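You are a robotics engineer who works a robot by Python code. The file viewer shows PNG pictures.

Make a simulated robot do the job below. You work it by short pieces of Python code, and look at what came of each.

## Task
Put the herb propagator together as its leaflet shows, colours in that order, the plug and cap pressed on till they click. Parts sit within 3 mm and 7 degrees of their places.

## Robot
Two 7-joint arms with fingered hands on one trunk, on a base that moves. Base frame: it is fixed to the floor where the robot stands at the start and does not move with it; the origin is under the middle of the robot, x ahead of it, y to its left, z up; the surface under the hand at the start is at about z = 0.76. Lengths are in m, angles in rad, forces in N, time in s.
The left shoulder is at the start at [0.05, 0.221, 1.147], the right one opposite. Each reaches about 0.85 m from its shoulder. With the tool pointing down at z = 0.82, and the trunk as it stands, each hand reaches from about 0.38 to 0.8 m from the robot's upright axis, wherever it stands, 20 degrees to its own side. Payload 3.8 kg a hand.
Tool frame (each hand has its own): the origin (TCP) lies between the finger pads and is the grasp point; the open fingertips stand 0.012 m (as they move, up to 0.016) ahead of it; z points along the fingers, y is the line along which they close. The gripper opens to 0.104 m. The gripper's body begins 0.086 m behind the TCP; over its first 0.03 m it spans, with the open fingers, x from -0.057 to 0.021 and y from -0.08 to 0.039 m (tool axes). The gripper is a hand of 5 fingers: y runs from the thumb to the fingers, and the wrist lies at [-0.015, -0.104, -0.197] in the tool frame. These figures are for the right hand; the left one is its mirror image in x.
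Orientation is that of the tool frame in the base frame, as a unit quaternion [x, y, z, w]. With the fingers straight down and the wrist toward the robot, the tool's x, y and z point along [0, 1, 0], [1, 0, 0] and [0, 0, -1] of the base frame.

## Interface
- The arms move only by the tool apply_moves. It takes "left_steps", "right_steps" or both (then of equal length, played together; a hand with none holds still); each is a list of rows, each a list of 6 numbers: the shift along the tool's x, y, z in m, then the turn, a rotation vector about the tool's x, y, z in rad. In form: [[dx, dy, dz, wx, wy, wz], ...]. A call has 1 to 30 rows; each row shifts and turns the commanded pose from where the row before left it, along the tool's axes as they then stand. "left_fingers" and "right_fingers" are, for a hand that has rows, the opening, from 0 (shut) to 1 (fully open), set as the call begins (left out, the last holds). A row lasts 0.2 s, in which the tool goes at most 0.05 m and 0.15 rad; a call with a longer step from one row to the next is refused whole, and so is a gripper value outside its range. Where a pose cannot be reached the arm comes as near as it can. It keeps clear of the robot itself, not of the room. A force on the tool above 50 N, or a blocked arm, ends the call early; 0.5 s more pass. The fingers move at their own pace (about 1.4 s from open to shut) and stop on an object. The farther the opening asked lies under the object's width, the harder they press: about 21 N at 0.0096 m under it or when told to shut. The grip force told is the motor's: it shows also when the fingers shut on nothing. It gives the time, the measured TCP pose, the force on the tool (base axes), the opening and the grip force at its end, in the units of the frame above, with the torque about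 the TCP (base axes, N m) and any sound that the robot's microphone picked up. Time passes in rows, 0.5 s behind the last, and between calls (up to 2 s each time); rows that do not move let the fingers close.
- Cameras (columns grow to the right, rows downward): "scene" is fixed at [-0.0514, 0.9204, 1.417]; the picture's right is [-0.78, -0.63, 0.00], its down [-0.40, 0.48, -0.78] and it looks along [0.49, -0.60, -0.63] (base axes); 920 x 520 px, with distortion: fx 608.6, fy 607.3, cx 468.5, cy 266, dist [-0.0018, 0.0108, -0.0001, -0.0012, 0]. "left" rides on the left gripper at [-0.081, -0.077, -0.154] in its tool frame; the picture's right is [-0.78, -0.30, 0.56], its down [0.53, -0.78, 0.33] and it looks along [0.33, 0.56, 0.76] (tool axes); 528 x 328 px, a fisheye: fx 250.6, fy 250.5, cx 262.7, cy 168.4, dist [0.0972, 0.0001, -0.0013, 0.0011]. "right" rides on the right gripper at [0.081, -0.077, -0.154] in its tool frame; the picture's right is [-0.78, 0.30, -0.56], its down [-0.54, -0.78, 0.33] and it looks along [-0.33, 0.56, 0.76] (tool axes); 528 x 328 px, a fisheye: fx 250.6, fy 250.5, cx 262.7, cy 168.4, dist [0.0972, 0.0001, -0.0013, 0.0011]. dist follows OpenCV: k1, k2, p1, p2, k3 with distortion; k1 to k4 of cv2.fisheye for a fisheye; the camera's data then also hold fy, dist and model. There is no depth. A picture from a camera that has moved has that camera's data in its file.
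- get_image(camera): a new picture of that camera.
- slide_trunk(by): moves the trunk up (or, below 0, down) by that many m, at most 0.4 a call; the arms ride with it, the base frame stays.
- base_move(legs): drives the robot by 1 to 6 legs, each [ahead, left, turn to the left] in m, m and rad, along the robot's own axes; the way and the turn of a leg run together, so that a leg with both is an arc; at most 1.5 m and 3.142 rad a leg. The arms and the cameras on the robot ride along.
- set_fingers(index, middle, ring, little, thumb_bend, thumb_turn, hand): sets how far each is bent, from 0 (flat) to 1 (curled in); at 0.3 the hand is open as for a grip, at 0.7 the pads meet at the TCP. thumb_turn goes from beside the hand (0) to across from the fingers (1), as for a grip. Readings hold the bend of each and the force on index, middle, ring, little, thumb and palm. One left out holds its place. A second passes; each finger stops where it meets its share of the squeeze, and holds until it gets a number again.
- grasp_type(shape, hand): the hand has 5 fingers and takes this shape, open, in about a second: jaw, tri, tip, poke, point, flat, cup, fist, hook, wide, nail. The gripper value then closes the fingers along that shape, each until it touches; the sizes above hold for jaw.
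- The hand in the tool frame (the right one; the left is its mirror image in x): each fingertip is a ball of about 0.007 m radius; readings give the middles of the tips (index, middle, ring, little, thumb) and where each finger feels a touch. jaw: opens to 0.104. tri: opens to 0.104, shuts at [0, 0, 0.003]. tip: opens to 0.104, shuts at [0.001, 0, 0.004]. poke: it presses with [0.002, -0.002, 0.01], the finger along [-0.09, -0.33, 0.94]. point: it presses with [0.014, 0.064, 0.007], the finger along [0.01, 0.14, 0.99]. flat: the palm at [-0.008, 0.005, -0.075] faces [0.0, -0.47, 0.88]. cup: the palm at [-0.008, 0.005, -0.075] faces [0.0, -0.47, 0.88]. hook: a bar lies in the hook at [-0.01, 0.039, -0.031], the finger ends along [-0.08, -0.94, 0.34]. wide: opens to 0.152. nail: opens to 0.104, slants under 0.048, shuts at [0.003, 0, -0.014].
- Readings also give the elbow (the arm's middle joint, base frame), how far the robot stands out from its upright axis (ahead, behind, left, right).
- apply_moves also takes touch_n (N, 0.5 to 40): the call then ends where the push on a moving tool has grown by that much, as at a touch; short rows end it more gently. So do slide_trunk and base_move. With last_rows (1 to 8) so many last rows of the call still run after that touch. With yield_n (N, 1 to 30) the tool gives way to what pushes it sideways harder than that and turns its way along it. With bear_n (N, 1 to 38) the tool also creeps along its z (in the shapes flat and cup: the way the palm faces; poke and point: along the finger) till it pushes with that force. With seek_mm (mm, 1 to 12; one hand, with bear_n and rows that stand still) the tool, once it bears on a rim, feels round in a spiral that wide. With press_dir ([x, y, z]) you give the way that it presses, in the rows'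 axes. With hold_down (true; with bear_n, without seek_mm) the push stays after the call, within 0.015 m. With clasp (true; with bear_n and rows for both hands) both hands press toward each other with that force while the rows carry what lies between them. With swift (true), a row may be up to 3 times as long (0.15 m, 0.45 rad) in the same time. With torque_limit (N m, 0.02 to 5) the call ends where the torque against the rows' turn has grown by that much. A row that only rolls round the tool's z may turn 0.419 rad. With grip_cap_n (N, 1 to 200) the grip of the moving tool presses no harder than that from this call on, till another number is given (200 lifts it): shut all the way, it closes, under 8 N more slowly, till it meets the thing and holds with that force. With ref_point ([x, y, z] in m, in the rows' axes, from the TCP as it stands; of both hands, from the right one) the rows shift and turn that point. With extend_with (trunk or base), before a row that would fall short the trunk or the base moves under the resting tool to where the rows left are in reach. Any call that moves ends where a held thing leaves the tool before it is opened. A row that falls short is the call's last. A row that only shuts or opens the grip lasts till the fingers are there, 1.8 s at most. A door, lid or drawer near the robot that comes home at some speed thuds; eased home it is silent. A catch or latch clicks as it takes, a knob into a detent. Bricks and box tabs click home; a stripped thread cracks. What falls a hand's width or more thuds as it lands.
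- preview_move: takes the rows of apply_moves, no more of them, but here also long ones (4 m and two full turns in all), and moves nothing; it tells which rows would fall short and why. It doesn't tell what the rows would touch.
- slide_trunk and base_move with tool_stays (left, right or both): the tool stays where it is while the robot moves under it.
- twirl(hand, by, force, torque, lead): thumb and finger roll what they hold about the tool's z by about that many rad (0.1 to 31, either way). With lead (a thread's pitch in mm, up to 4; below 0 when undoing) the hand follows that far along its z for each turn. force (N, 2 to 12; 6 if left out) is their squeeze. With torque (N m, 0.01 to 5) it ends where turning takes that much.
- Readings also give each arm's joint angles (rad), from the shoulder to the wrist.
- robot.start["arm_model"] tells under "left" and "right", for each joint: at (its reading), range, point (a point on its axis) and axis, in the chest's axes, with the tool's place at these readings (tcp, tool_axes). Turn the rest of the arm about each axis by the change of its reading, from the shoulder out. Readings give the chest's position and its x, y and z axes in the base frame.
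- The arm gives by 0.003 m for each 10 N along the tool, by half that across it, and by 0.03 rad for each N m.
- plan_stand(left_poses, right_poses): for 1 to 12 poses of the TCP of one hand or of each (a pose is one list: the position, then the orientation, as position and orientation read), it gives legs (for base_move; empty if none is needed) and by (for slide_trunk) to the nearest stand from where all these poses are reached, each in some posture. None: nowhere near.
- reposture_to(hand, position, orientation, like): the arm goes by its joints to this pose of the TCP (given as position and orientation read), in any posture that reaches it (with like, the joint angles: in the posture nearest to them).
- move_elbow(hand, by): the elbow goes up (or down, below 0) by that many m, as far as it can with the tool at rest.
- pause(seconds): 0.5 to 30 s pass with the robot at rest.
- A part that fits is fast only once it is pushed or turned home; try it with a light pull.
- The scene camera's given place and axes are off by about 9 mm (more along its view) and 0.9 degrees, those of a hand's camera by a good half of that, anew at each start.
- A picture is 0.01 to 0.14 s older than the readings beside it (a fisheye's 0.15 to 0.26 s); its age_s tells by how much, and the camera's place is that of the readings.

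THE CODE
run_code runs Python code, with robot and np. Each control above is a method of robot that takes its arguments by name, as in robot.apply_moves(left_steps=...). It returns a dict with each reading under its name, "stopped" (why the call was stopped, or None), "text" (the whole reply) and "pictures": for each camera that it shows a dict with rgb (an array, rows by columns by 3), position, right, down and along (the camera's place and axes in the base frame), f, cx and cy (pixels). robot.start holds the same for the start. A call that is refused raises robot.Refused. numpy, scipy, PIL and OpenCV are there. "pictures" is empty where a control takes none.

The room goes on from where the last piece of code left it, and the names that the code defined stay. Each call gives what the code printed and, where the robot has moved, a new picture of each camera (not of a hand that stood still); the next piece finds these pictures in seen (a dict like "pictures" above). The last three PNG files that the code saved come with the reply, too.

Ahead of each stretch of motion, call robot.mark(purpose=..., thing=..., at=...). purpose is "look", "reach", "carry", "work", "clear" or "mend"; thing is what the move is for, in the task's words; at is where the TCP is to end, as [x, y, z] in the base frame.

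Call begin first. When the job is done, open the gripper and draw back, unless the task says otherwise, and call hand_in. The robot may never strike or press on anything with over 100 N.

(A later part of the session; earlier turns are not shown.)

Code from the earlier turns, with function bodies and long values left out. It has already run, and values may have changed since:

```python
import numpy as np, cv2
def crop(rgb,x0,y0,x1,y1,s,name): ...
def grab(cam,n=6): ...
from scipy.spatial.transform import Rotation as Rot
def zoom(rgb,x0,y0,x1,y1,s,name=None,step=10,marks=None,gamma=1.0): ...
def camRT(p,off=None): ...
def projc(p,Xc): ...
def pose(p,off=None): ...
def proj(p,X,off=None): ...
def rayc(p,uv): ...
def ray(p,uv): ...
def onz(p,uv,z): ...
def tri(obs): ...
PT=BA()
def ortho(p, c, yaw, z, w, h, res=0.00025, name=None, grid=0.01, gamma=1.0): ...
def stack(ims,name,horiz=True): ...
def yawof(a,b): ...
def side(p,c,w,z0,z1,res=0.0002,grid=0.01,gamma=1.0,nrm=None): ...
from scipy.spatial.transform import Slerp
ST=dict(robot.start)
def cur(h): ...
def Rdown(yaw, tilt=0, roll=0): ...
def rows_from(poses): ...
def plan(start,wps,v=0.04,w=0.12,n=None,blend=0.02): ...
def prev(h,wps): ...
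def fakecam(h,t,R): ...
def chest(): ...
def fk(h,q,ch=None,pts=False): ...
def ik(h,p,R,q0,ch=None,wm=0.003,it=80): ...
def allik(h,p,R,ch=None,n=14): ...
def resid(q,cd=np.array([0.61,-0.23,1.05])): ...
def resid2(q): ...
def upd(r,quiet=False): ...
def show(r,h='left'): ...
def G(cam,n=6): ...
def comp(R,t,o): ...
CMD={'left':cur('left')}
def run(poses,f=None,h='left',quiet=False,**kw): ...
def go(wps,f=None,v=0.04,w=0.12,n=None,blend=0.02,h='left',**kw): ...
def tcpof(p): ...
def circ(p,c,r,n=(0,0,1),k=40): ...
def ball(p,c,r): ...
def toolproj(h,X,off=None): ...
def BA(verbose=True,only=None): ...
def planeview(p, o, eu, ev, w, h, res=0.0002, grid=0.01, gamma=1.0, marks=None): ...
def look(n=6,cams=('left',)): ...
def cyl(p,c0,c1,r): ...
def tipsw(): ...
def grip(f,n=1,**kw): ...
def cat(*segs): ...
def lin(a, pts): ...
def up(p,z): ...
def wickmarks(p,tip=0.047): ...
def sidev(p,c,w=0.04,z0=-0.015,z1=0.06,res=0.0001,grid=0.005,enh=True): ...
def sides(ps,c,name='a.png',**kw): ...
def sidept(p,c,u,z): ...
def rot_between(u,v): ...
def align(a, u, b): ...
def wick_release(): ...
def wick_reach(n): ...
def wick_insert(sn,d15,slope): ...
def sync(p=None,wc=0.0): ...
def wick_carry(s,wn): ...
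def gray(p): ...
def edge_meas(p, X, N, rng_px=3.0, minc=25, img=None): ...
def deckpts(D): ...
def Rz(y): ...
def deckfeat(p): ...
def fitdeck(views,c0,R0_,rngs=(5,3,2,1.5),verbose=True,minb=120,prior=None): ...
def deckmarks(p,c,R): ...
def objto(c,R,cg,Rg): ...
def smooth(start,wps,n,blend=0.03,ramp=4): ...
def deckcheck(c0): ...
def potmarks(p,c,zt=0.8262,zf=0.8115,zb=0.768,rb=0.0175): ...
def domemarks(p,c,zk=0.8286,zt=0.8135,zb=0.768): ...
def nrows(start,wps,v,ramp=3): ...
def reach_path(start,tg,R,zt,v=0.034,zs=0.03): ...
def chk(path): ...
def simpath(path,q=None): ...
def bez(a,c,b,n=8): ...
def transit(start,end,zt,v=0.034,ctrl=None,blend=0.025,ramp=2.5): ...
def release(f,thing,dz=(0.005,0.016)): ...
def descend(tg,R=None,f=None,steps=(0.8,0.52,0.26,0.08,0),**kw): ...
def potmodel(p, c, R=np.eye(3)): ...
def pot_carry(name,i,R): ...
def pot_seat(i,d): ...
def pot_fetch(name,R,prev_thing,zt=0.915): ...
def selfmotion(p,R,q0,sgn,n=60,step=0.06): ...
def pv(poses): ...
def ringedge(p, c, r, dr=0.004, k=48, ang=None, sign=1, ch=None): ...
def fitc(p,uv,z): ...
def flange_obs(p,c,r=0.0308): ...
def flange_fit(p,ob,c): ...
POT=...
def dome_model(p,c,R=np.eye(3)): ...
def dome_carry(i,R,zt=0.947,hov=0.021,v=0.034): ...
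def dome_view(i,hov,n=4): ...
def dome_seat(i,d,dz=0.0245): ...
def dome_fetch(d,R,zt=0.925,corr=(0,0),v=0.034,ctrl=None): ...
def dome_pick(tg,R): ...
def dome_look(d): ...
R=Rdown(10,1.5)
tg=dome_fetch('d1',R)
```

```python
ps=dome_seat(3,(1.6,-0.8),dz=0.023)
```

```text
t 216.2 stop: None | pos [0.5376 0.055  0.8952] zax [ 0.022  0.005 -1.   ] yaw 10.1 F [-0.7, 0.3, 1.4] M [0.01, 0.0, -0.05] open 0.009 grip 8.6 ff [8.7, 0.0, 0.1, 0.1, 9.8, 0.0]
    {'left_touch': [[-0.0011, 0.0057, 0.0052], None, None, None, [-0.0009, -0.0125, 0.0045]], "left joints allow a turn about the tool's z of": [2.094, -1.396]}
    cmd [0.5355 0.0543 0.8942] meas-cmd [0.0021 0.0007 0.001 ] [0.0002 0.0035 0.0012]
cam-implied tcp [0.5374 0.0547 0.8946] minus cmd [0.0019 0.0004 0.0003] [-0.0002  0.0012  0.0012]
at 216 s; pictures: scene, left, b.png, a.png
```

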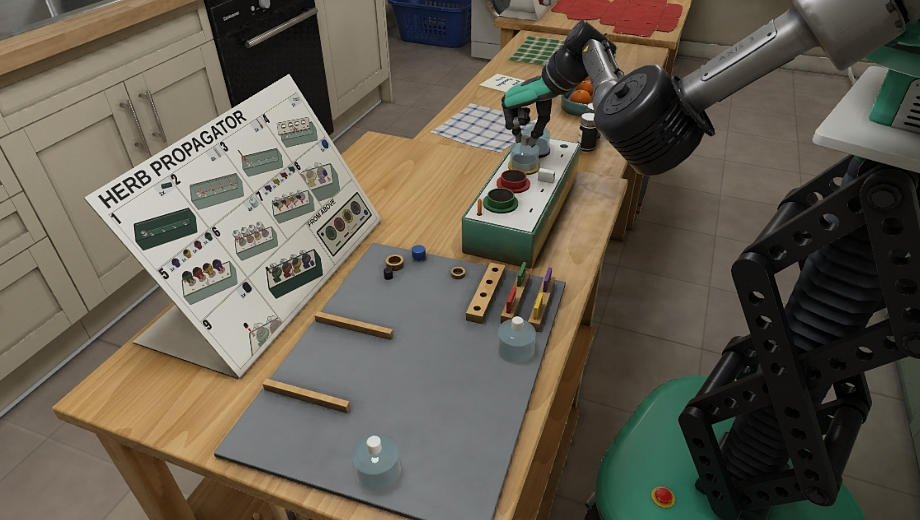

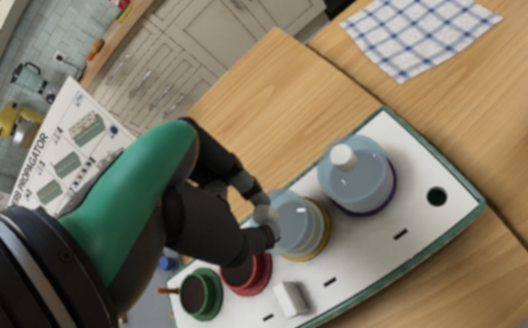

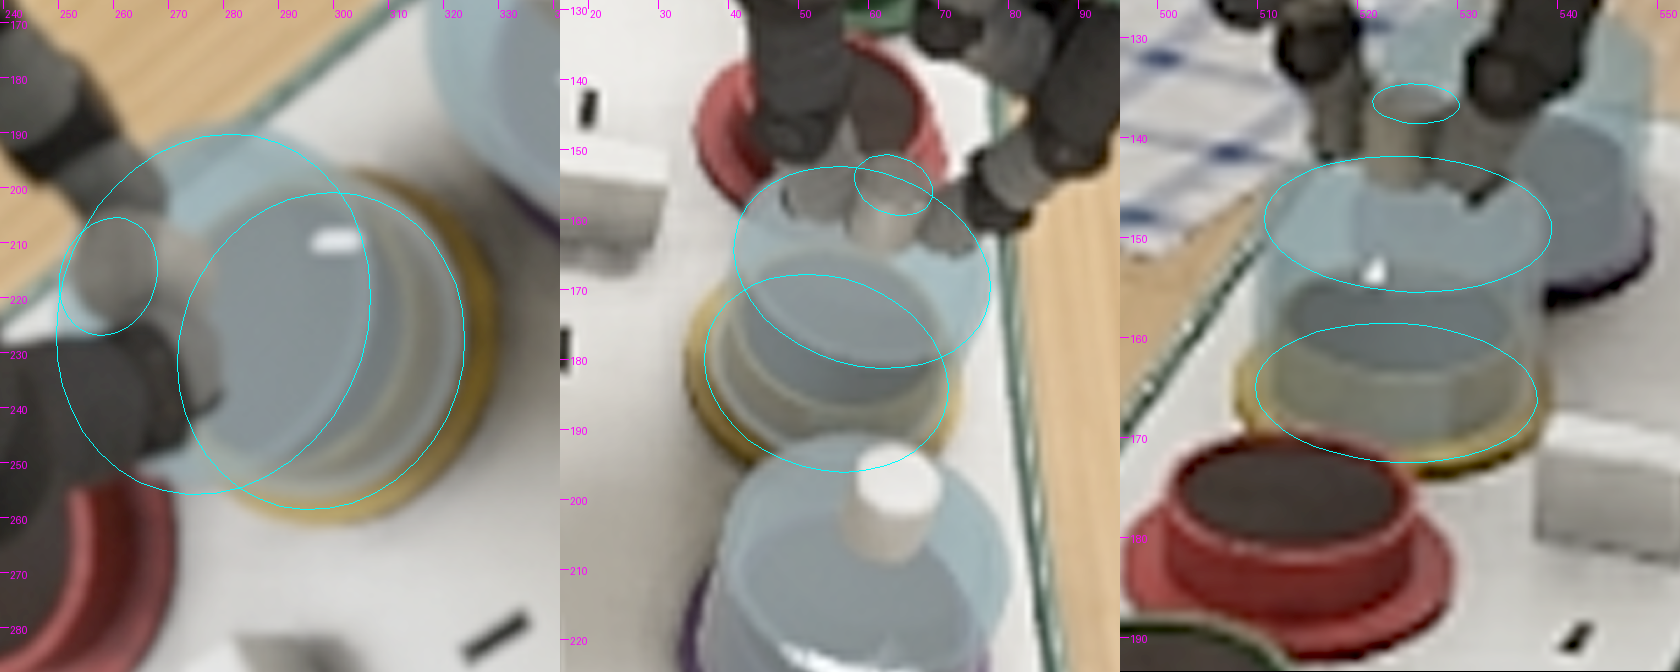

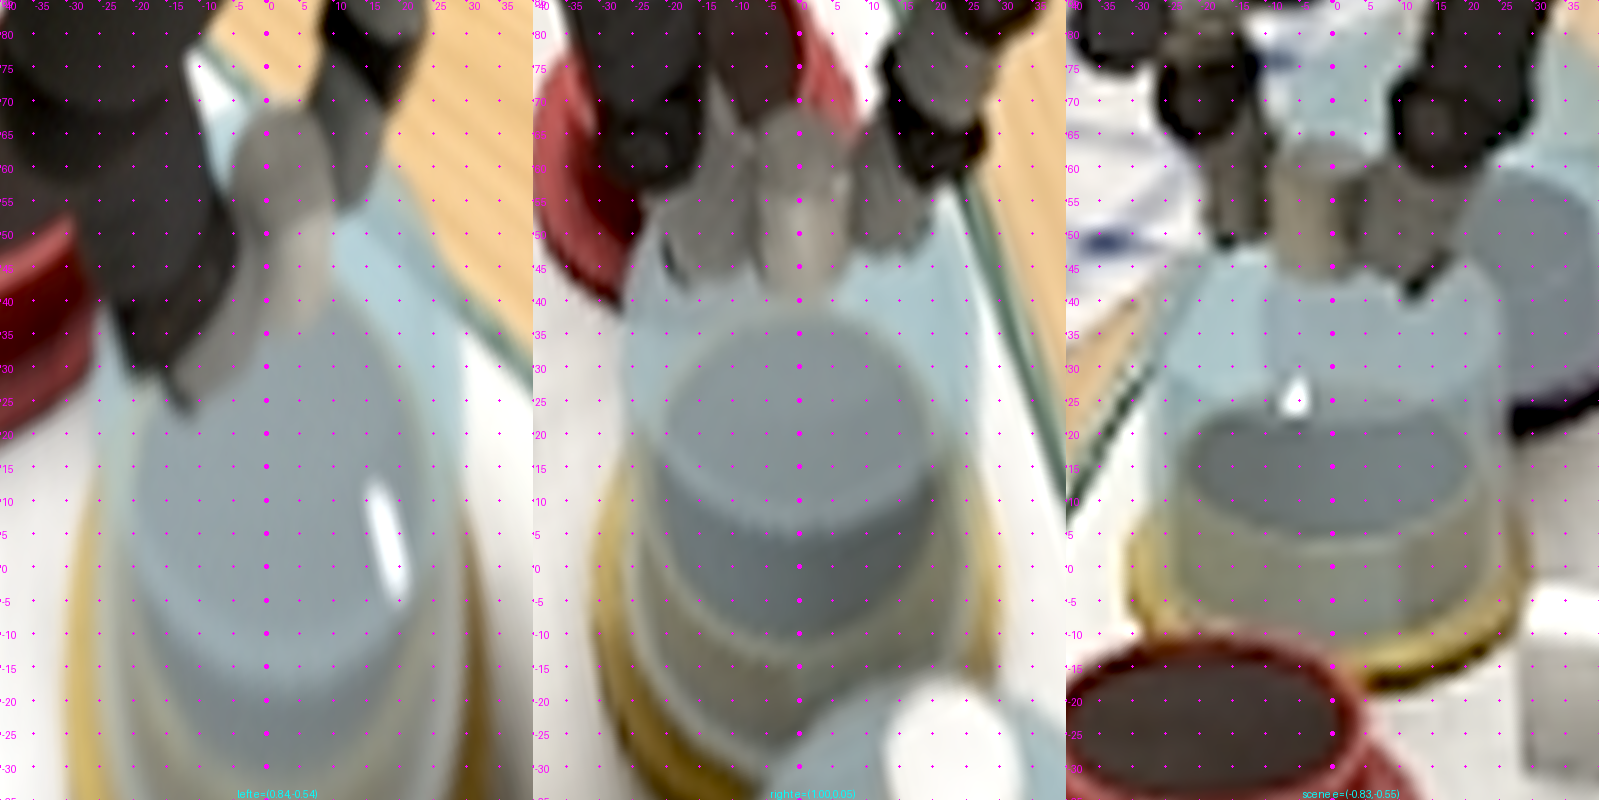

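```python
R=Rdown(8,1.5)
tg=dome_fetch('d3',R,zt=0.922,ctrl=(0.45,0.34,0.922))
ps=dome_look('d3')
p2=transit((tg,R),(up(POT[2],0.917),R),0.945,v=0.034,ramp=3,ctrl=(0.45,0.34,0.945))
print(pv([CMD['left']]+p2+[(up(POT[2],0.894),R),(up(POT[2],0.93),R),(up(POT[4],0.93),R)]),ST['left_elbow'])
```

```text
t 218.1 stop: None | pos [0.5357 0.0551 0.9134] zax [ 0.025  0.005 -1.   ] yaw 10.1 F [0.0, 0.3, -0.4] M [0.0, 0.0, 0.02] open 0.0344 grip 0.0 ff [0.0, 0.0, 0.0, 0.0, 0.0, 0.0]
    {"left joints allow a turn about the tool's z of": [2.094, -1.396]}
    cmd [0.5355 0.0543 0.9142] meas-cmd [ 0.0002  0.0008 -0.0008] [0.0005 0.0007 0.0024]
17 rows, max 0.035 every row is in reach
t 221.9 stop: None | pos [0.2974 0.4    0.8618] zax [ 0.025  0.002 -1.   ] yaw 7.7 F [-0.4, -0.8, 1.1] M [-0.01, 0.0, -0.01] open 0.0344 grip 0.0 ff [0.0, 0.0, 0.0, 0.1, 0.0, 0.0]
    {"left joints allow a turn about the tool's z of": [5.411, -2.443]}
    cmd [0.2968 0.3996 0.862 ] meas-cmd [ 0.0006  0.0004 -0.0002] [-0.0018  0.0005 -0.0052]
[0.225, 1.649, -1.222, 2.087, -0.202, -0.539, 1.89]
cam-implied tcp [0.2972 0.3993 0.8617] minus cmd [ 0.     -0.0003 -0.0001] [-0.0006  0.0007  0.0008]
every row is in reach [0.0226, 0.5113, 1.3174]
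at 222 s; pictures: scene, left, a.png
```

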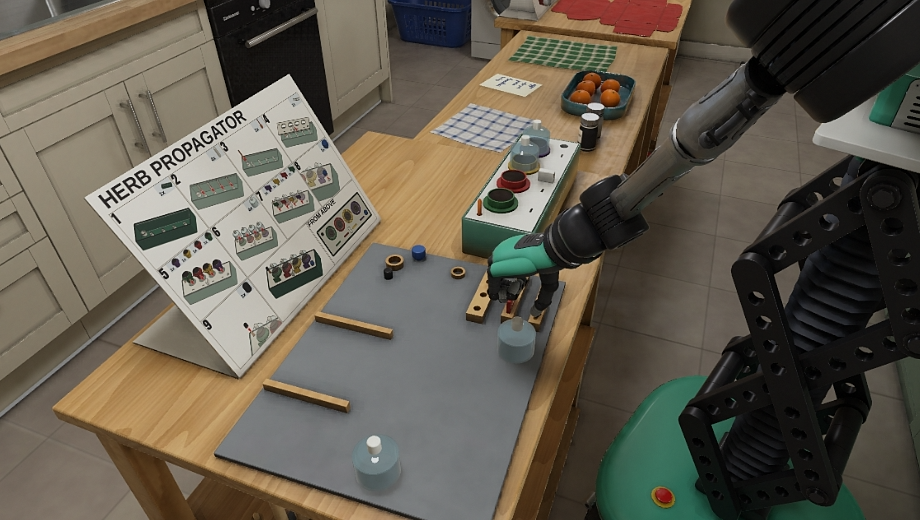

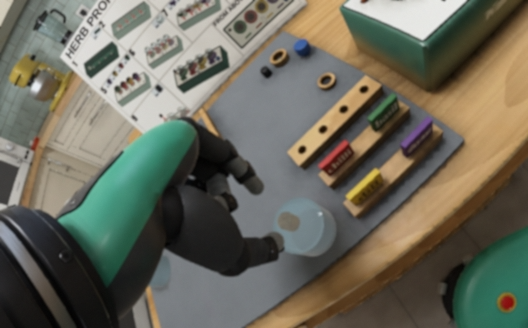

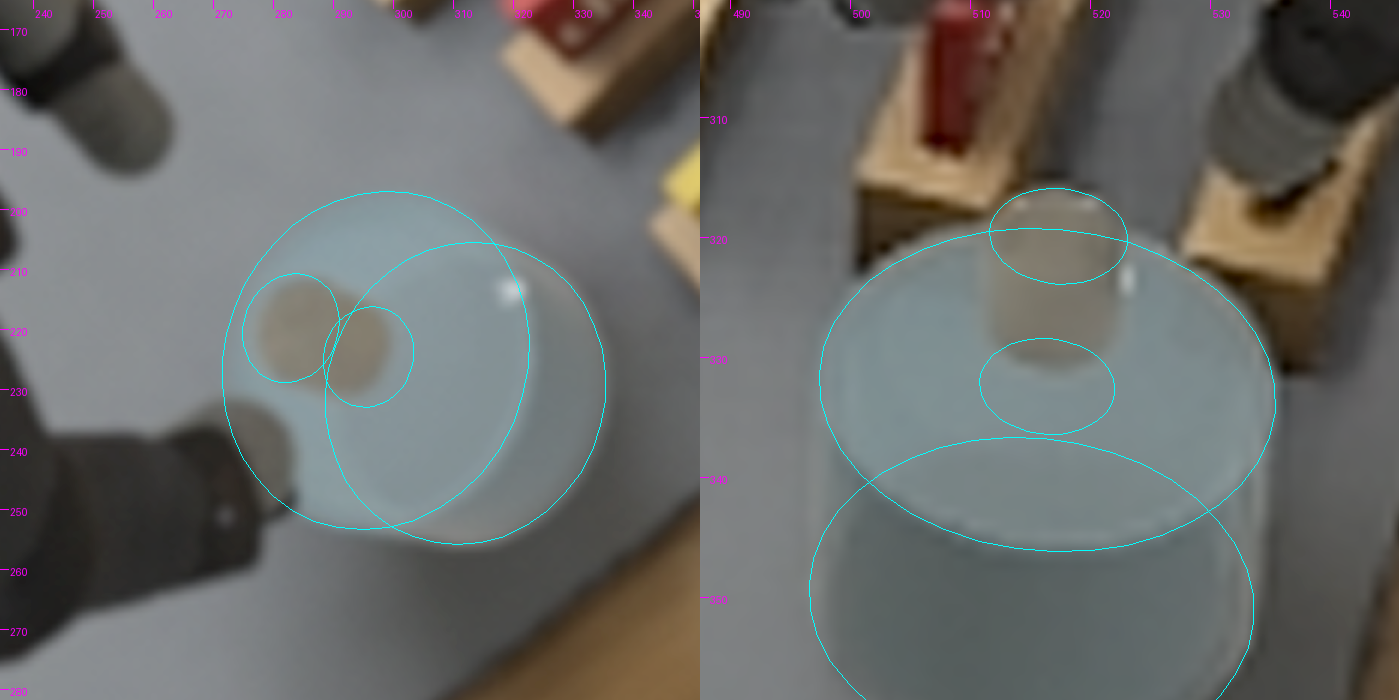

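```python
PLab=ps[0]
tg=tg+[-0.0003,-0.0007,0]
r=descend(tg,R); assert r['stopped'] is None
r=grip(0.0,grip_cap_n=8); print(ST['left_fingertips'],ST['left_joint angles'])
def held_ok(w0=0.013,w1=0.019):
    T=ST['left_touch']; assert T[0] is not None and T[4] is not None
    w=T[0][1]-T[4][1]; assert w0<w<w1,w
held_ok()
def dome_carry(i,R,zt=0.945,hov=0.021,v=0.034,ctrl=None,bias=(0.001,-0.0005,0)):
    sync(wc=0.4); p0,R0_=CMD['left']; zp=p0[2]
    tc=np.array([x for x in ST['left_touch'] if x is not None]).mean(0); off=(R@tc)*[1,1,0]
    h=up(POT[i],0.8393+(zp-0.768)+hov)-off+bias
    path=transit(CMD['left'],(h,R),zt,v=v,ramp=3,ctrl=ctrl); assert chk(path)
    robot.mark(purpose='carry',thing='dome',at=(h-[0,0,hov]).tolist())
    run(path); print(ST['left_fingertips'],ST['left_joint angles'])
    return dome_view(i,hov)
ps=dome_carry(2,R,ctrl=(0.45,0.34,0.945))
```

```text
t 223.2 stop: None | pos [0.2947 0.399  0.8254] zax [ 0.026  0.006 -1.   ] yaw 8.3 F [1.1, -0.1, 0.2] M [0.02, -0.01, 0.0] open 0.0344 grip 0.0 ff [0.0, 0.1, 0.0, 0.1, 0.1, 0.0]
    {"left joints allow a turn about the tool's z of": [0.524, -2.618]}
    cmd [0.2965 0.3989 0.825 ] meas-cmd [-0.0018  0.0001  0.0004] [ 0.0024 -0.0006  0.0048]
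t 224.9 stop: None | pos [0.2949 0.3989 0.8251] zax [ 0.026  0.006 -1.   ] yaw 8.3 F [0.5, -0.6, -0.2] M [-0.01, 0.01, 0.02] open 0.0134 grip 7.9 ff [7.3, 0.0, 0.1, 0.1, 7.1, 0.1]
    {'left_mean force': [0.0, -0.03, 0.09], 'left_touch': [[-0.0005, 0.0084, 0.0026], None, None, None, [0.0011, -0.0082, 0.0028]], "left joints allow a turn about the tool's z of": [0.524, -2.618]}
    cmd [0.2965 0.3989 0.825 ] meas-cmd [-0.0016  0.      0.0001] [ 0.0024 -0.0006  0.0048]
[[-0.0012, 0.0136, 0.0036], [0.0089, -0.0027, -0.0508], [0.0253, -0.0074, -0.0592], [0.0365, -0.0069, -0.0661], [-0.0006, -0.0125, 0.0026]] [0.202, 1.538, -1.241, 1.984, -0.283, -0.552, 1.93]
18 rows, max 0.034 every row is in reach
t 228.9 stop: None | pos [0.5114 0.1167 0.9166] zax [ 0.028  0.008 -1.   ] yaw 7.7 F [-0.1, 0.5, 0.6] M [0.01, 0.02, 0.01] open 0.0106 grip 8.2 ff [7.1, 0.1, 0.0, 0.1, 6.7, 0.1]
    {'left_touch': [[-0.0012, 0.009, 0.0045], None, None, None, [-0.0006, -0.0076, 0.0033]], "left joints allow a turn about the tool's z of": [2.618, -2.094]}
    cmd [0.5108 0.1183 0.9173] meas-cmd [ 0.0006 -0.0016 -0.0007] [ 0.004  -0.0019 -0.0051]
[[-0.0008, 0.0129, 0.0044], [0.0085, -0.002, -0.0582], [0.0248, -0.0048, -0.0657], [0.0371, -0.0058, -0.0702], [-0.0007, -0.0118, 0.0026]] [0.623, 0.569, -0.991, 1.71, 0.216, -1.276, 1.098]
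cam-implied tcp [0.5113 0.1175 0.917 ] minus cmd [ 0.0005 -0.0008 -0.0003] [ 0.0026 -0.0014 -0.002 ]
at 229 s; pictures: scene, left, b.png, a.png
```

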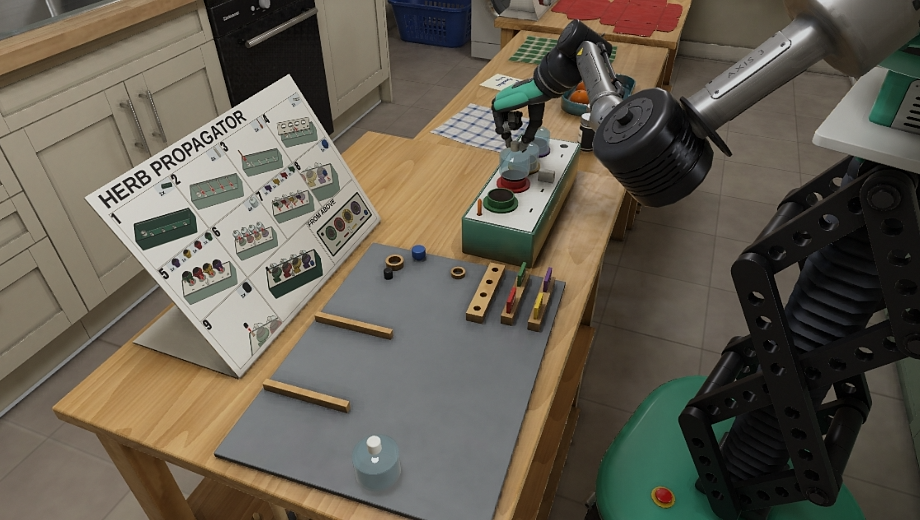

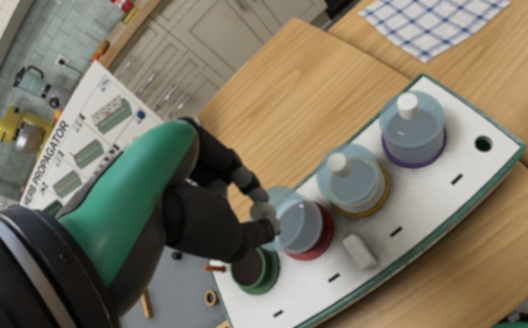

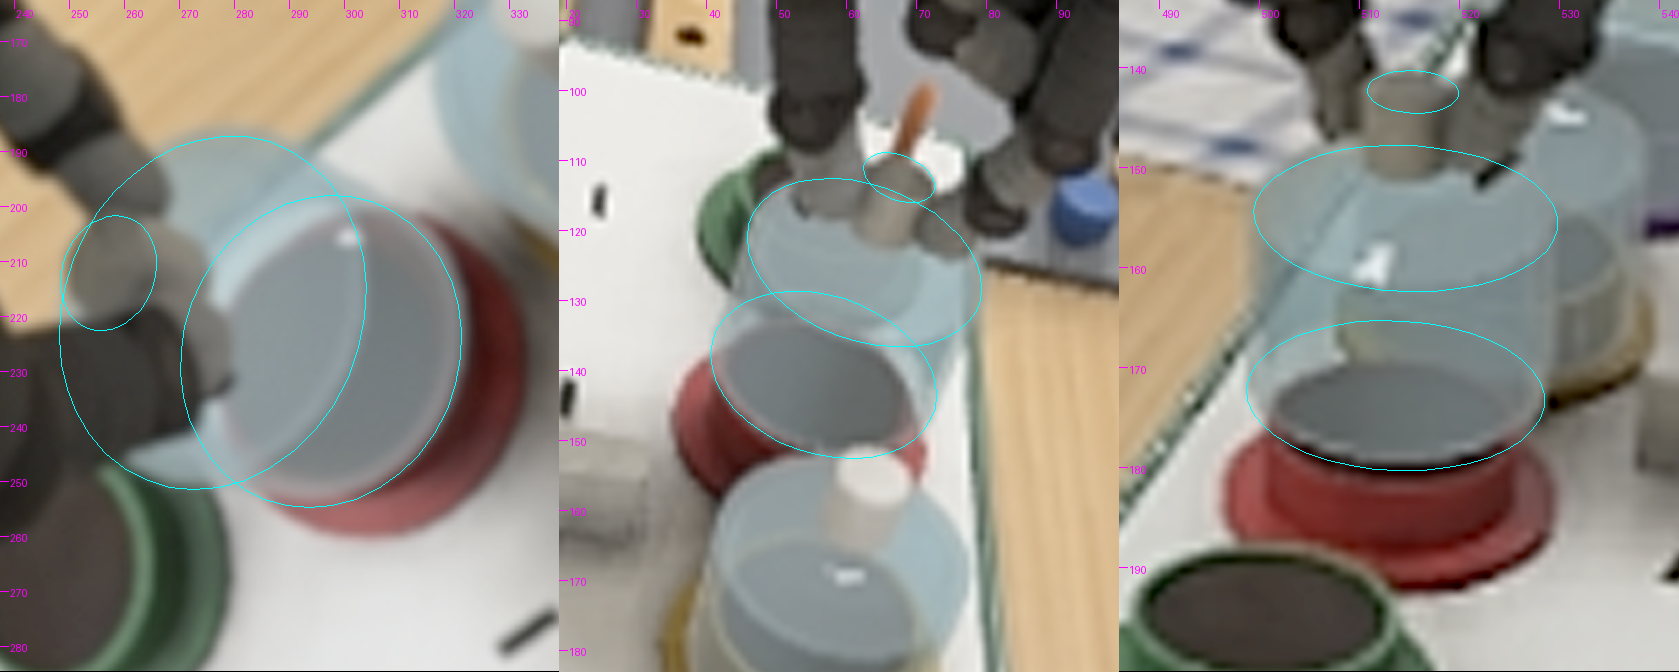

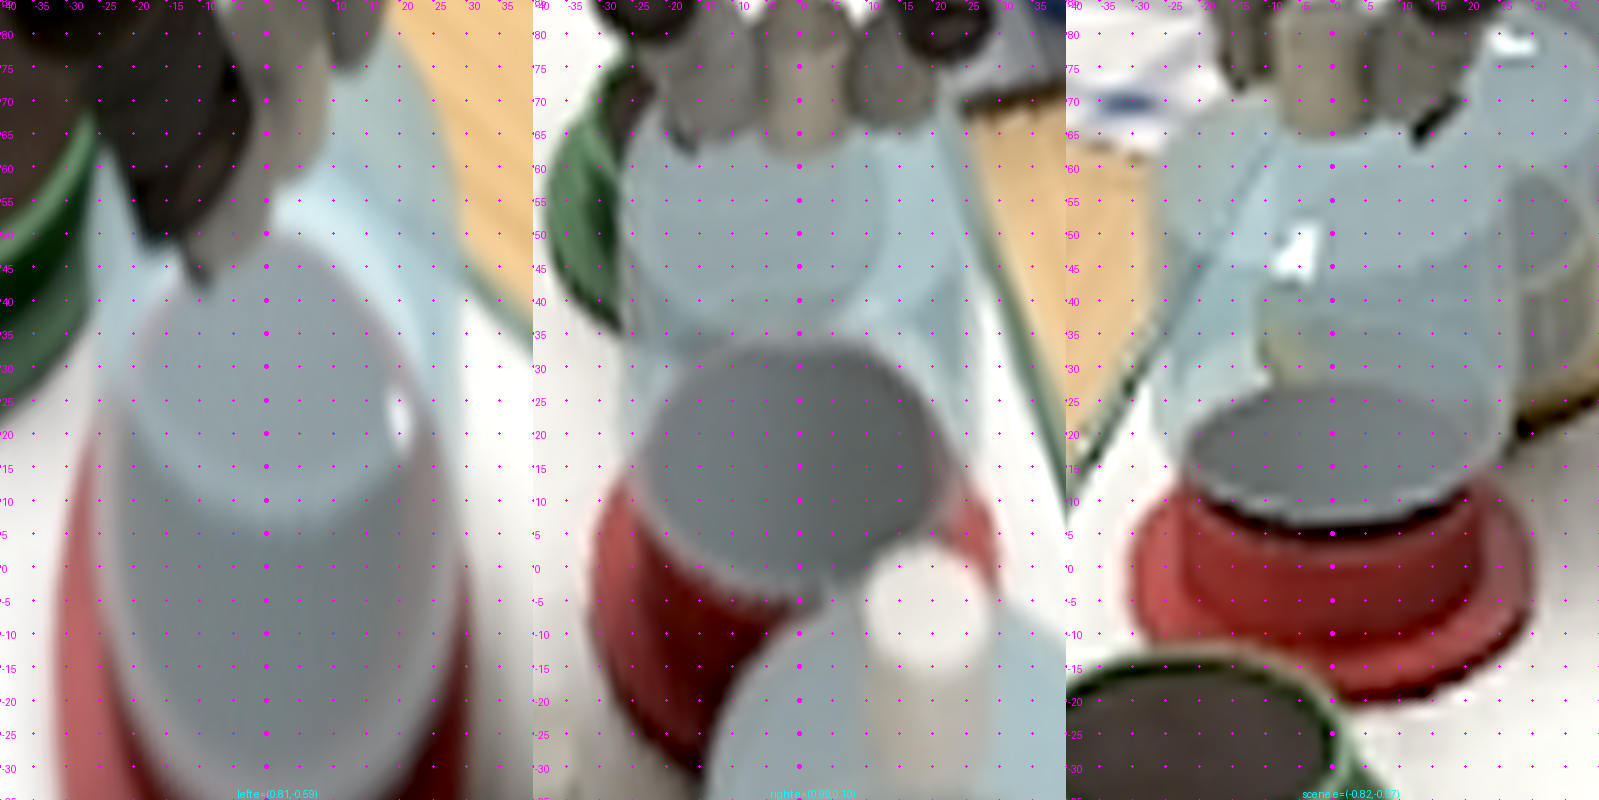

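```python
ps=dome_seat(2,(-0.8,1.2),dz=0.024)
```

```text
t 231.3 stop: stopped in row 8 (left hand): the force on the tool changed by as much as was asked; the commanded pose now lies on the row's line, as far along as the tool got | pos [0.5101 0.1173 0.8935] zax [ 0.029  0.009 -1.   ] yaw 7.7 F [-0.4, 0.3, 1.2] M [0.03, -0.07, 0.02] open 0.0125 grip 8.3 ff [7.0, 0.1, 0.0, 0.1, 6.7, 0.0]
    {'left_touch': [[0.0, 0.008, 0.0045], None, None, None, [0.0006, -0.0067, 0.0033]], "left joints allow a turn about the tool's z of": [2.443, -2.094], 'stopped in row 8 (left hand)': "the force on the tool changed by as much as was asked; the commanded pose now lies on the row's line, as far along as the tool got"}
    cmd [0.5101 0.1173 0.8935] meas-cmd [0. 0. 0.] [0. 0. 0.]
cam-implied tcp [0.5099 0.1183 0.8943] minus cmd [-0.0002  0.001   0.0008] [-0.002   0.0013  0.0021]
at 231 s; pictures: scene, left, b.png, a.png
```

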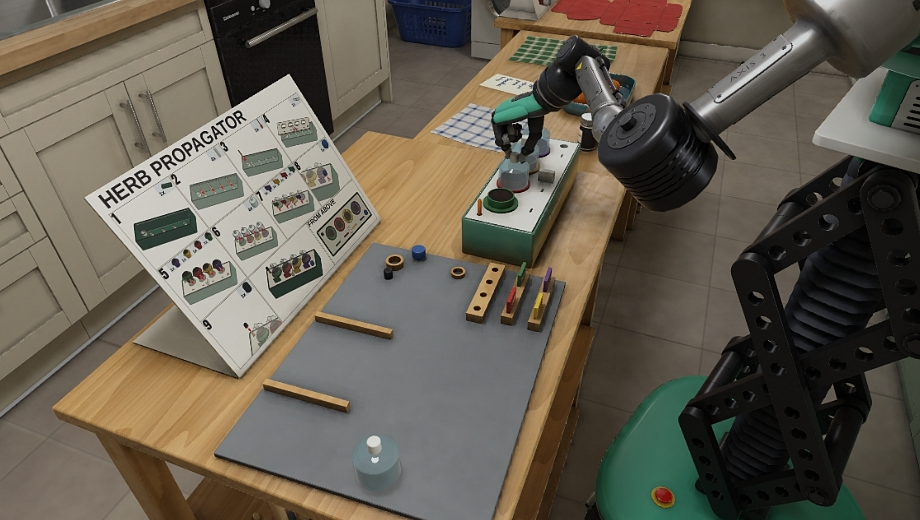

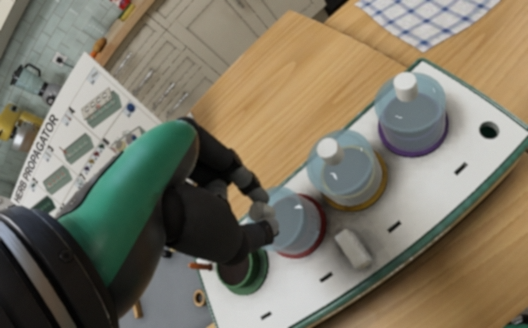

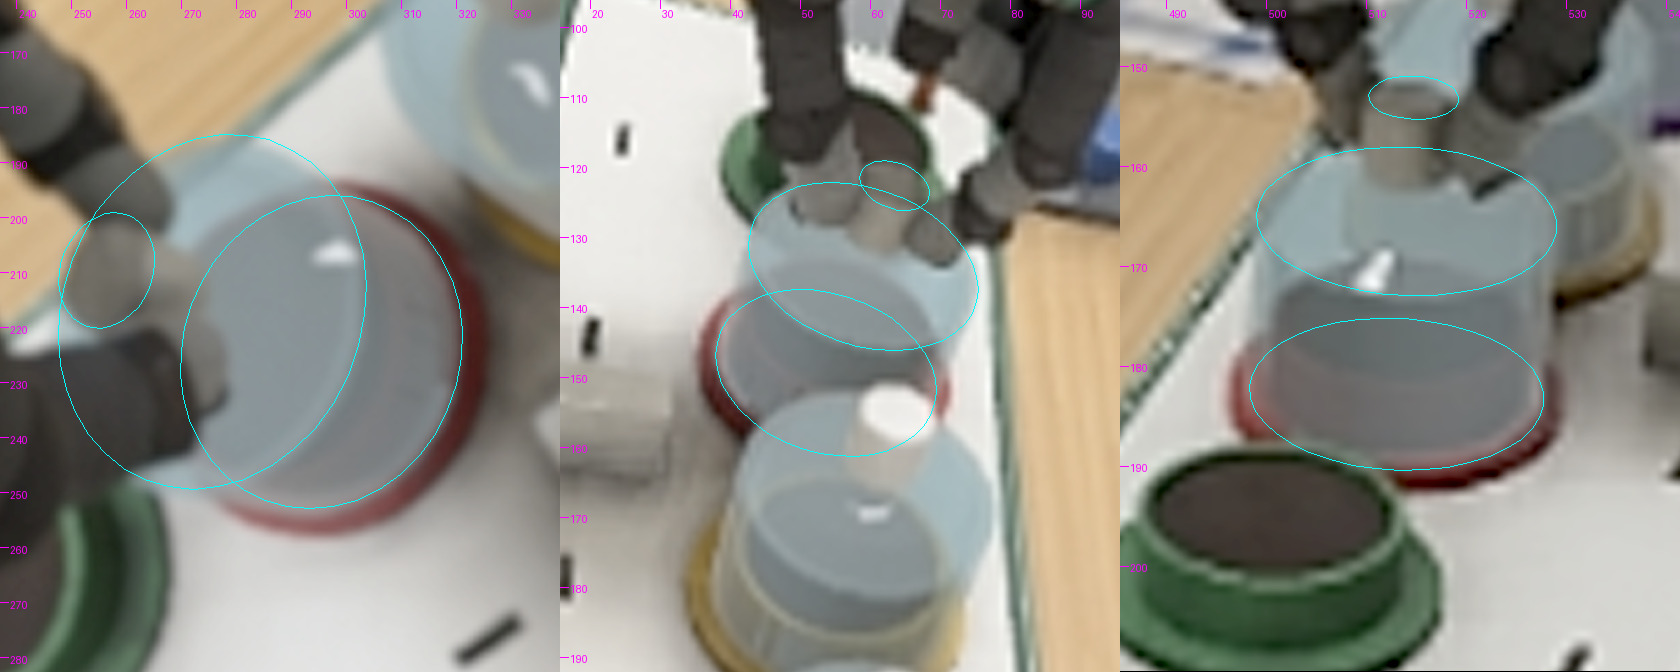

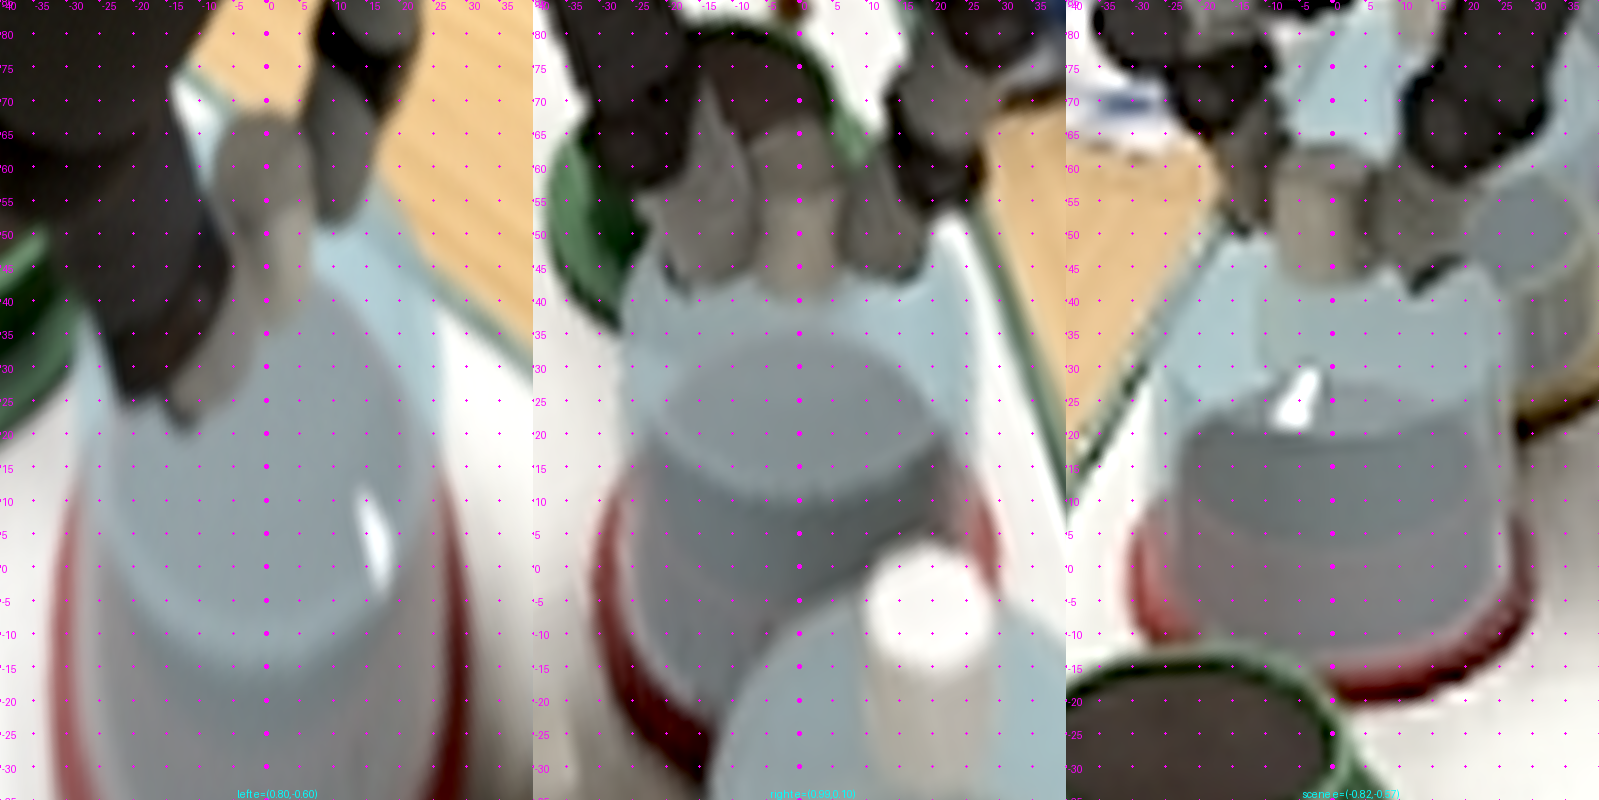

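```python
a=(CMD['left'][0]+[0,0,0.02],CMD['left'][1])
def sub(path,n): return [path[i] for i in np.linspace(0,len(path)-1,n).round().astype(int)]
def low_out(a,R,tgz=0.858):
    Ra=a[1]; sl=Slerp([0,1],Rot.from_matrix([Ra,R]))
    wps=[(up(a[0],0.922),Ra),(np.array([0.485,0.28,0.915]),sl(0.25).as_matrix()),(np.array([0.44,0.46,0.88]),sl(0.6).as_matrix()),(up(PT['d4']+[0.01,-0.015,0],0.868),R),(up(PT['d4'],tgz),R)]
    return smooth(a,wps,min(30,nrows(a,wps,0.036,2.5)),0.04,ramp=2.5)
def low_back(a,h,R2):
    Ra=a[1]; sl=Slerp([0,1],Rot.from_matrix([Ra,R2]))
    wps=[(up(a[0],0.862),Ra),(np.array([0.43,0.47,0.875]),sl(0.5).as_matrix()),(np.array([0.47,0.33,0.935]),sl(0.85).as_matrix()),(up(h,0.945),R2),(h,R2)]
    return smooth(a,wps,min(30,nrows(a,wps,0.034,3)),0.025,ramp=3)
R2=Rdown(8,1.5)
for yaw in (0,8,20,35,45):
    R=Rdown(yaw,1.5)
    p1=low_out(a,R); p2=low_back((up(PT['d4'],0.825),R),up(POT[1],0.917),R2)
    print(yaw,len(p1),len(p2),pv([CMD['left']]+sub(p1,12)+sub(p2,15)+[(up(POT[4],0.93),R2)]))
    Q=simpath(p1); Q2=simpath(p2,Q[-1])
```

```text
0 21 22 every row is in reach
max joint step [0.28 0.1  0.33 0.13 0.7  0.11 0.69] j4 max 1.84 end [-0.33  1.48 -0.51  1.07  2.86 -0.46 -1.56]
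max joint step [0.42 0.18 0.39 0.12 0.08 0.1  0.19] j4 max 1.99 end [-1.15  2.57  0.41  1.97  2.86  0.81 -0.83]
8 21 22 every row is in reach
max joint step [0.19 0.1  0.23 0.11 0.91 0.1  0.89] j4 max 1.84 end [ 0.44  1.55 -1.38  1.14  2.86 -0.33 -1.6 ]
max joint step [0.52 0.25 0.59 0.11 0.48 0.18 0.5 ] j4 max 1.99 end [-1.15  2.57  0.41  1.97  2.86  0.81 -0.83]
20 21 22 every row is in reach
max joint step [0.05 0.09 0.06 0.08 0.04 0.1  0.06] j4 max 1.85 end [ 0.03  1.6  -1.    1.28  0.49  0.11  1.38]
max joint step [0.04 0.1  0.06 0.1  0.11 0.09 0.07] j4 max 1.93 end [ 0.51  0.77 -0.9   1.84  0.28 -1.2   1.07]
35 21 22 every row is in reach
max joint step [0.05 0.09 0.05 0.07 0.09 0.08 0.11] j4 max 1.85 end [ 0.01  1.62 -0.97  1.39  0.2  -0.15  1.9 ]
max joint step [0.05 0.1  0.05 0.09 0.07 0.08 0.11] j4 max 1.93 end [ 0.51  0.77 -0.89  1.84  0.28 -1.2   1.06]
45 21 22 every row is in reach
max joint step [0.06 0.08 0.03 0.06 0.03 0.07 0.08] j4 max 1.85 end [-0.06  1.61 -0.88  1.43  0.38 -0.31  1.85]
max joint step [0.05 0.11 0.03 0.09 0.04 0.07 0.09] j4 max 1.93 end [ 0.5   0.77 -0.88  1.84  0.28 -1.2   1.06]
at 231 s; pictures: scene
```

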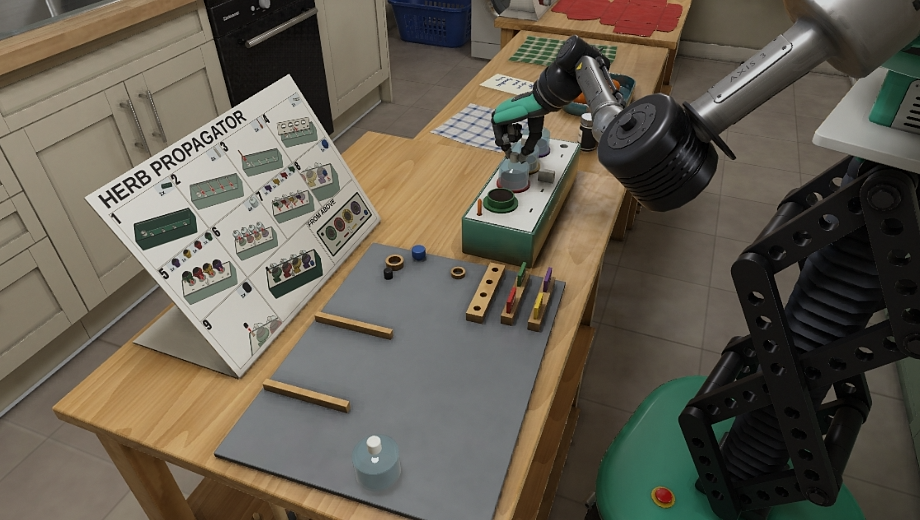

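```python
release(0.32,'dome',(0.006,0.02)); sync(wc=0.2)
R=Rdown(42,1.5); tg=up(PT['d4'],0.825)
path=low_out(CMD['left'],R); assert chk(path)
robot.mark(purpose='reach',thing='dome',at=tg.tolist())
r=run(path); print(ST['left_joint angles']); sync(wc=0.3)
ps=dome_look('d4')
p2=low_back((tg,R),up(POT[1],0.917),R2)
print(pv([CMD['left']]+p2+[(up(POT[4],0.93),R2)]))
```

```text
t 233.4 stop: None | pos [0.5096 0.1193 0.9142] zax [ 0.028  0.008 -1.   ] yaw 7.7 F [-0.3, -0.3, 0.6] M [0.02, 0.01, -0.03] open 0.0317 grip 0.1 ff [0.0, 0.1, 0.0, 0.0, 0.1, 0.0]
    {"left joints allow a turn about the tool's z of": [2.618, -2.094]}
    cmd [0.5101 0.1173 0.9135] meas-cmd [-0.0005  0.002   0.0007] [-0.0015  0.0013 -0.    ]
20 rows, max 0.035 every row is in reach
t 237.9 stop: None | pos [0.3036 0.6664 0.8575] zax [ 0.02   0.015 -1.   ] yaw 42.1 F [-0.1, -0.5, 0.3] M [0.04, 0.03, -0.02] open 0.0317 grip 0.1 ff [0.0, 0.0, 0.0, 0.0, 0.0, 0.0]
    {"left joints allow a turn about the tool's z of": [0.175, -2.094]}
    cmd [0.3065 0.6656 0.858 ] meas-cmd [-0.0029  0.0008 -0.0005] [-0.0023 -0.0005  0.0017]
[-0.086, 1.623, -0.874, 1.424, 0.293, -0.251, 1.906]
cam-implied tcp [0.3052 0.666  0.8584] minus cmd [ 0.0002 -0.      0.0005] [ 0.0006 -0.0011  0.0005]
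every row is in reach
at 238 s; pictures: scene, left, a.png
```

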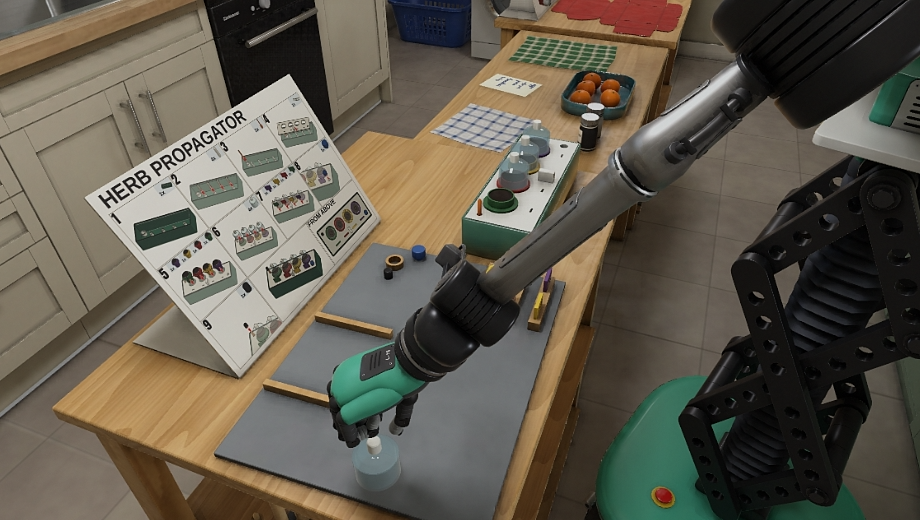

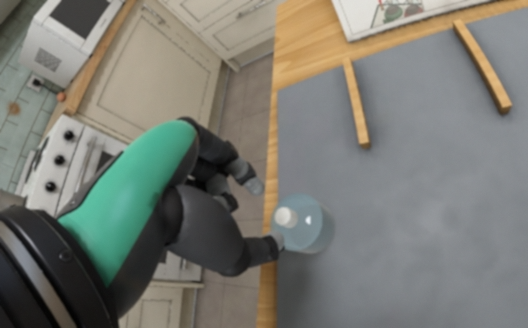

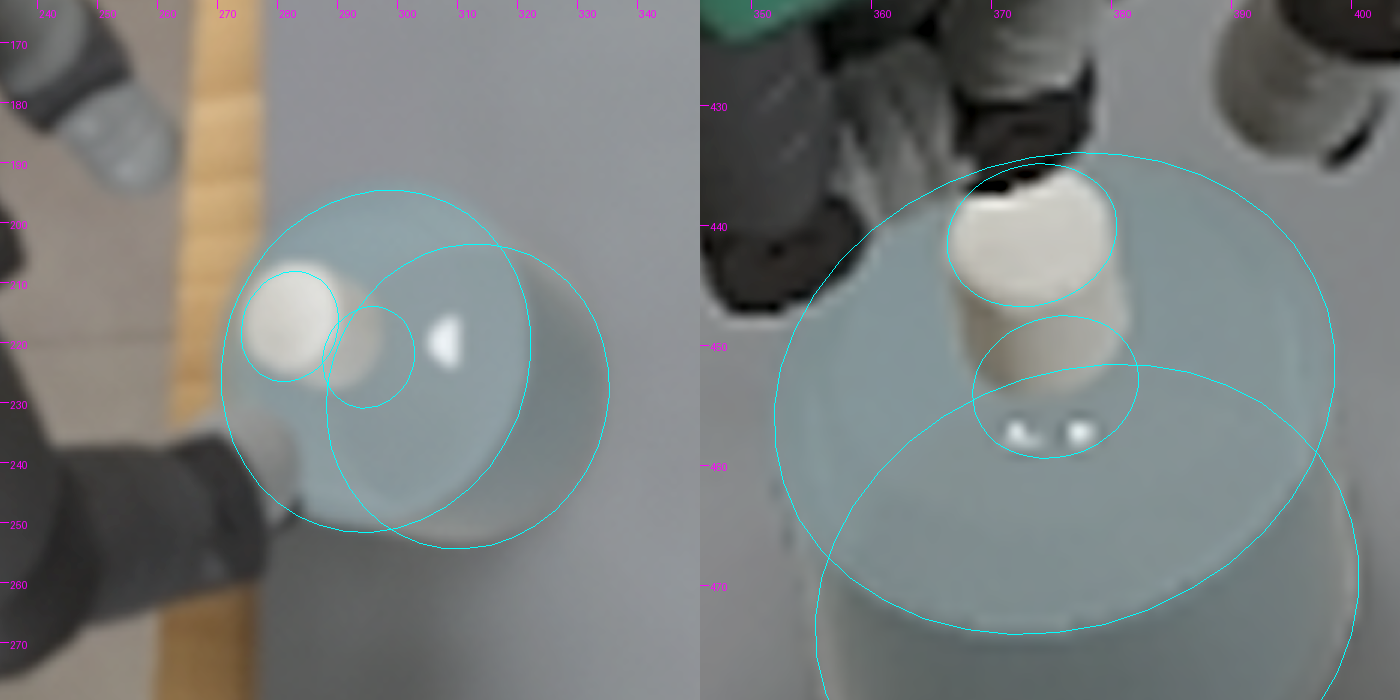

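```python
tg=tg+[0.0006,0,0]
r=descend(tg,R); assert r['stopped'] is None
r=grip(0.0,grip_cap_n=8); print(ST['left_fingertips'],ST['left_joint angles']); held_ok()
sync(wc=0.4); zp=CMD['left'][0][2]
tc=np.array([x for x in ST['left_touch'] if x is not None]).mean(0); off=(R2@tc)*[1,1,0]
h=up(POT[1],0.8393+(zp-0.768)+0.021)-off+[0.0005,0,0]
path=low_back(CMD['left'],h,R2); assert chk(path)
robot.mark(purpose='carry',thing='dome',at=(h-[0,0,0.021]).tolist())
run(path); print(ST['left_fingertips'],ST['left_joint angles'])
ps=dome_view(1,0.021)
```

```text
t 239.2 stop: None | pos [0.3067 0.663  0.826 ] zax [ 0.02   0.015 -1.   ] yaw 42.1 F [-0.8, 0.0, -0.5] M [0.0, 0.01, 0.01] open 0.0317 grip 0.1 ff [0.0, 0.1, 0.0, 0.0, 0.0, 0.0]
    {"left joints allow a turn about the tool's z of": [1.222, -1.92]}
    cmd [0.3071 0.6656 0.825 ] meas-cmd [-0.0004 -0.0026  0.001 ] [-0.0023 -0.0005  0.0017]
t 240.9 stop: None | pos [0.3066 0.6632 0.8262] zax [ 0.02   0.015 -1.   ] yaw 42.1 F [1.5, -0.1, 0.5] M [0.0, 0.01, -0.01] open 0.0126 grip 8.4 ff [7.4, 0.1, 0.1, 0.0, 7.4, 0.1]
    {'left_mean force': [-0.08, 0.05, 0.02], 'left_touch': [[-0.0015, 0.0059, 0.0042], None, None, None, [0.0001, -0.0094, 0.0031]], "left joints allow a turn about the tool's z of": [1.222, -1.92]}
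    cmd [0.3071 0.6656 0.825 ] meas-cmd [-0.0005 -0.0024  0.0012] [-0.0023 -0.0005  0.0017]
[[-0.0019, 0.0104, 0.0034], [0.0079, -0.0034, -0.053], [0.0252, -0.0066, -0.0604], [0.0355, -0.0077, -0.0673], [0.0003, -0.0148, 0.0018]] [-0.065, 1.497, -0.853, 1.325, 0.297, -0.255, 1.812]
21 rows, max 0.033 every row is in reach
t 245.5 stop: None | pos [0.4902 0.187  0.9172] zax [ 0.024  0.006 -1.   ] yaw 8.0 F [0.0, -1.6, -0.2] M [-0.04, 0.02, 0.0] open 0.0122 grip 7.9 ff [7.1, 0.1, 0.1, 0.0, 7.3, 0.1]
    {'left_touch': [[-0.0007, 0.0052, 0.0037], None, None, None, [-0.001, -0.0096, 0.0026]], "left joints allow a turn about the tool's z of": [3.491, -1.396]}
    cmd [0.4909 0.1869 0.9177] meas-cmd [-0.0007  0.0001 -0.0005] [0.0023 0.0022 0.0005]
[[-0.0019, 0.0104, 0.0034], [0.0083, -0.0026, -0.0582], [0.0251, -0.0042, -0.0656], [0.0371, -0.0065, -0.0707], [0.0003, -0.0148, 0.0018]] [0.511, 0.766, -0.892, 1.834, 0.283, -1.201, 1.059]
cam-implied tcp [0.4922 0.1868 0.9163] minus cmd [ 0.0012 -0.0001 -0.0014] [0.0028 0.004  0.002 ]
at 246 s; pictures: scene, left, b.png, a.png
```

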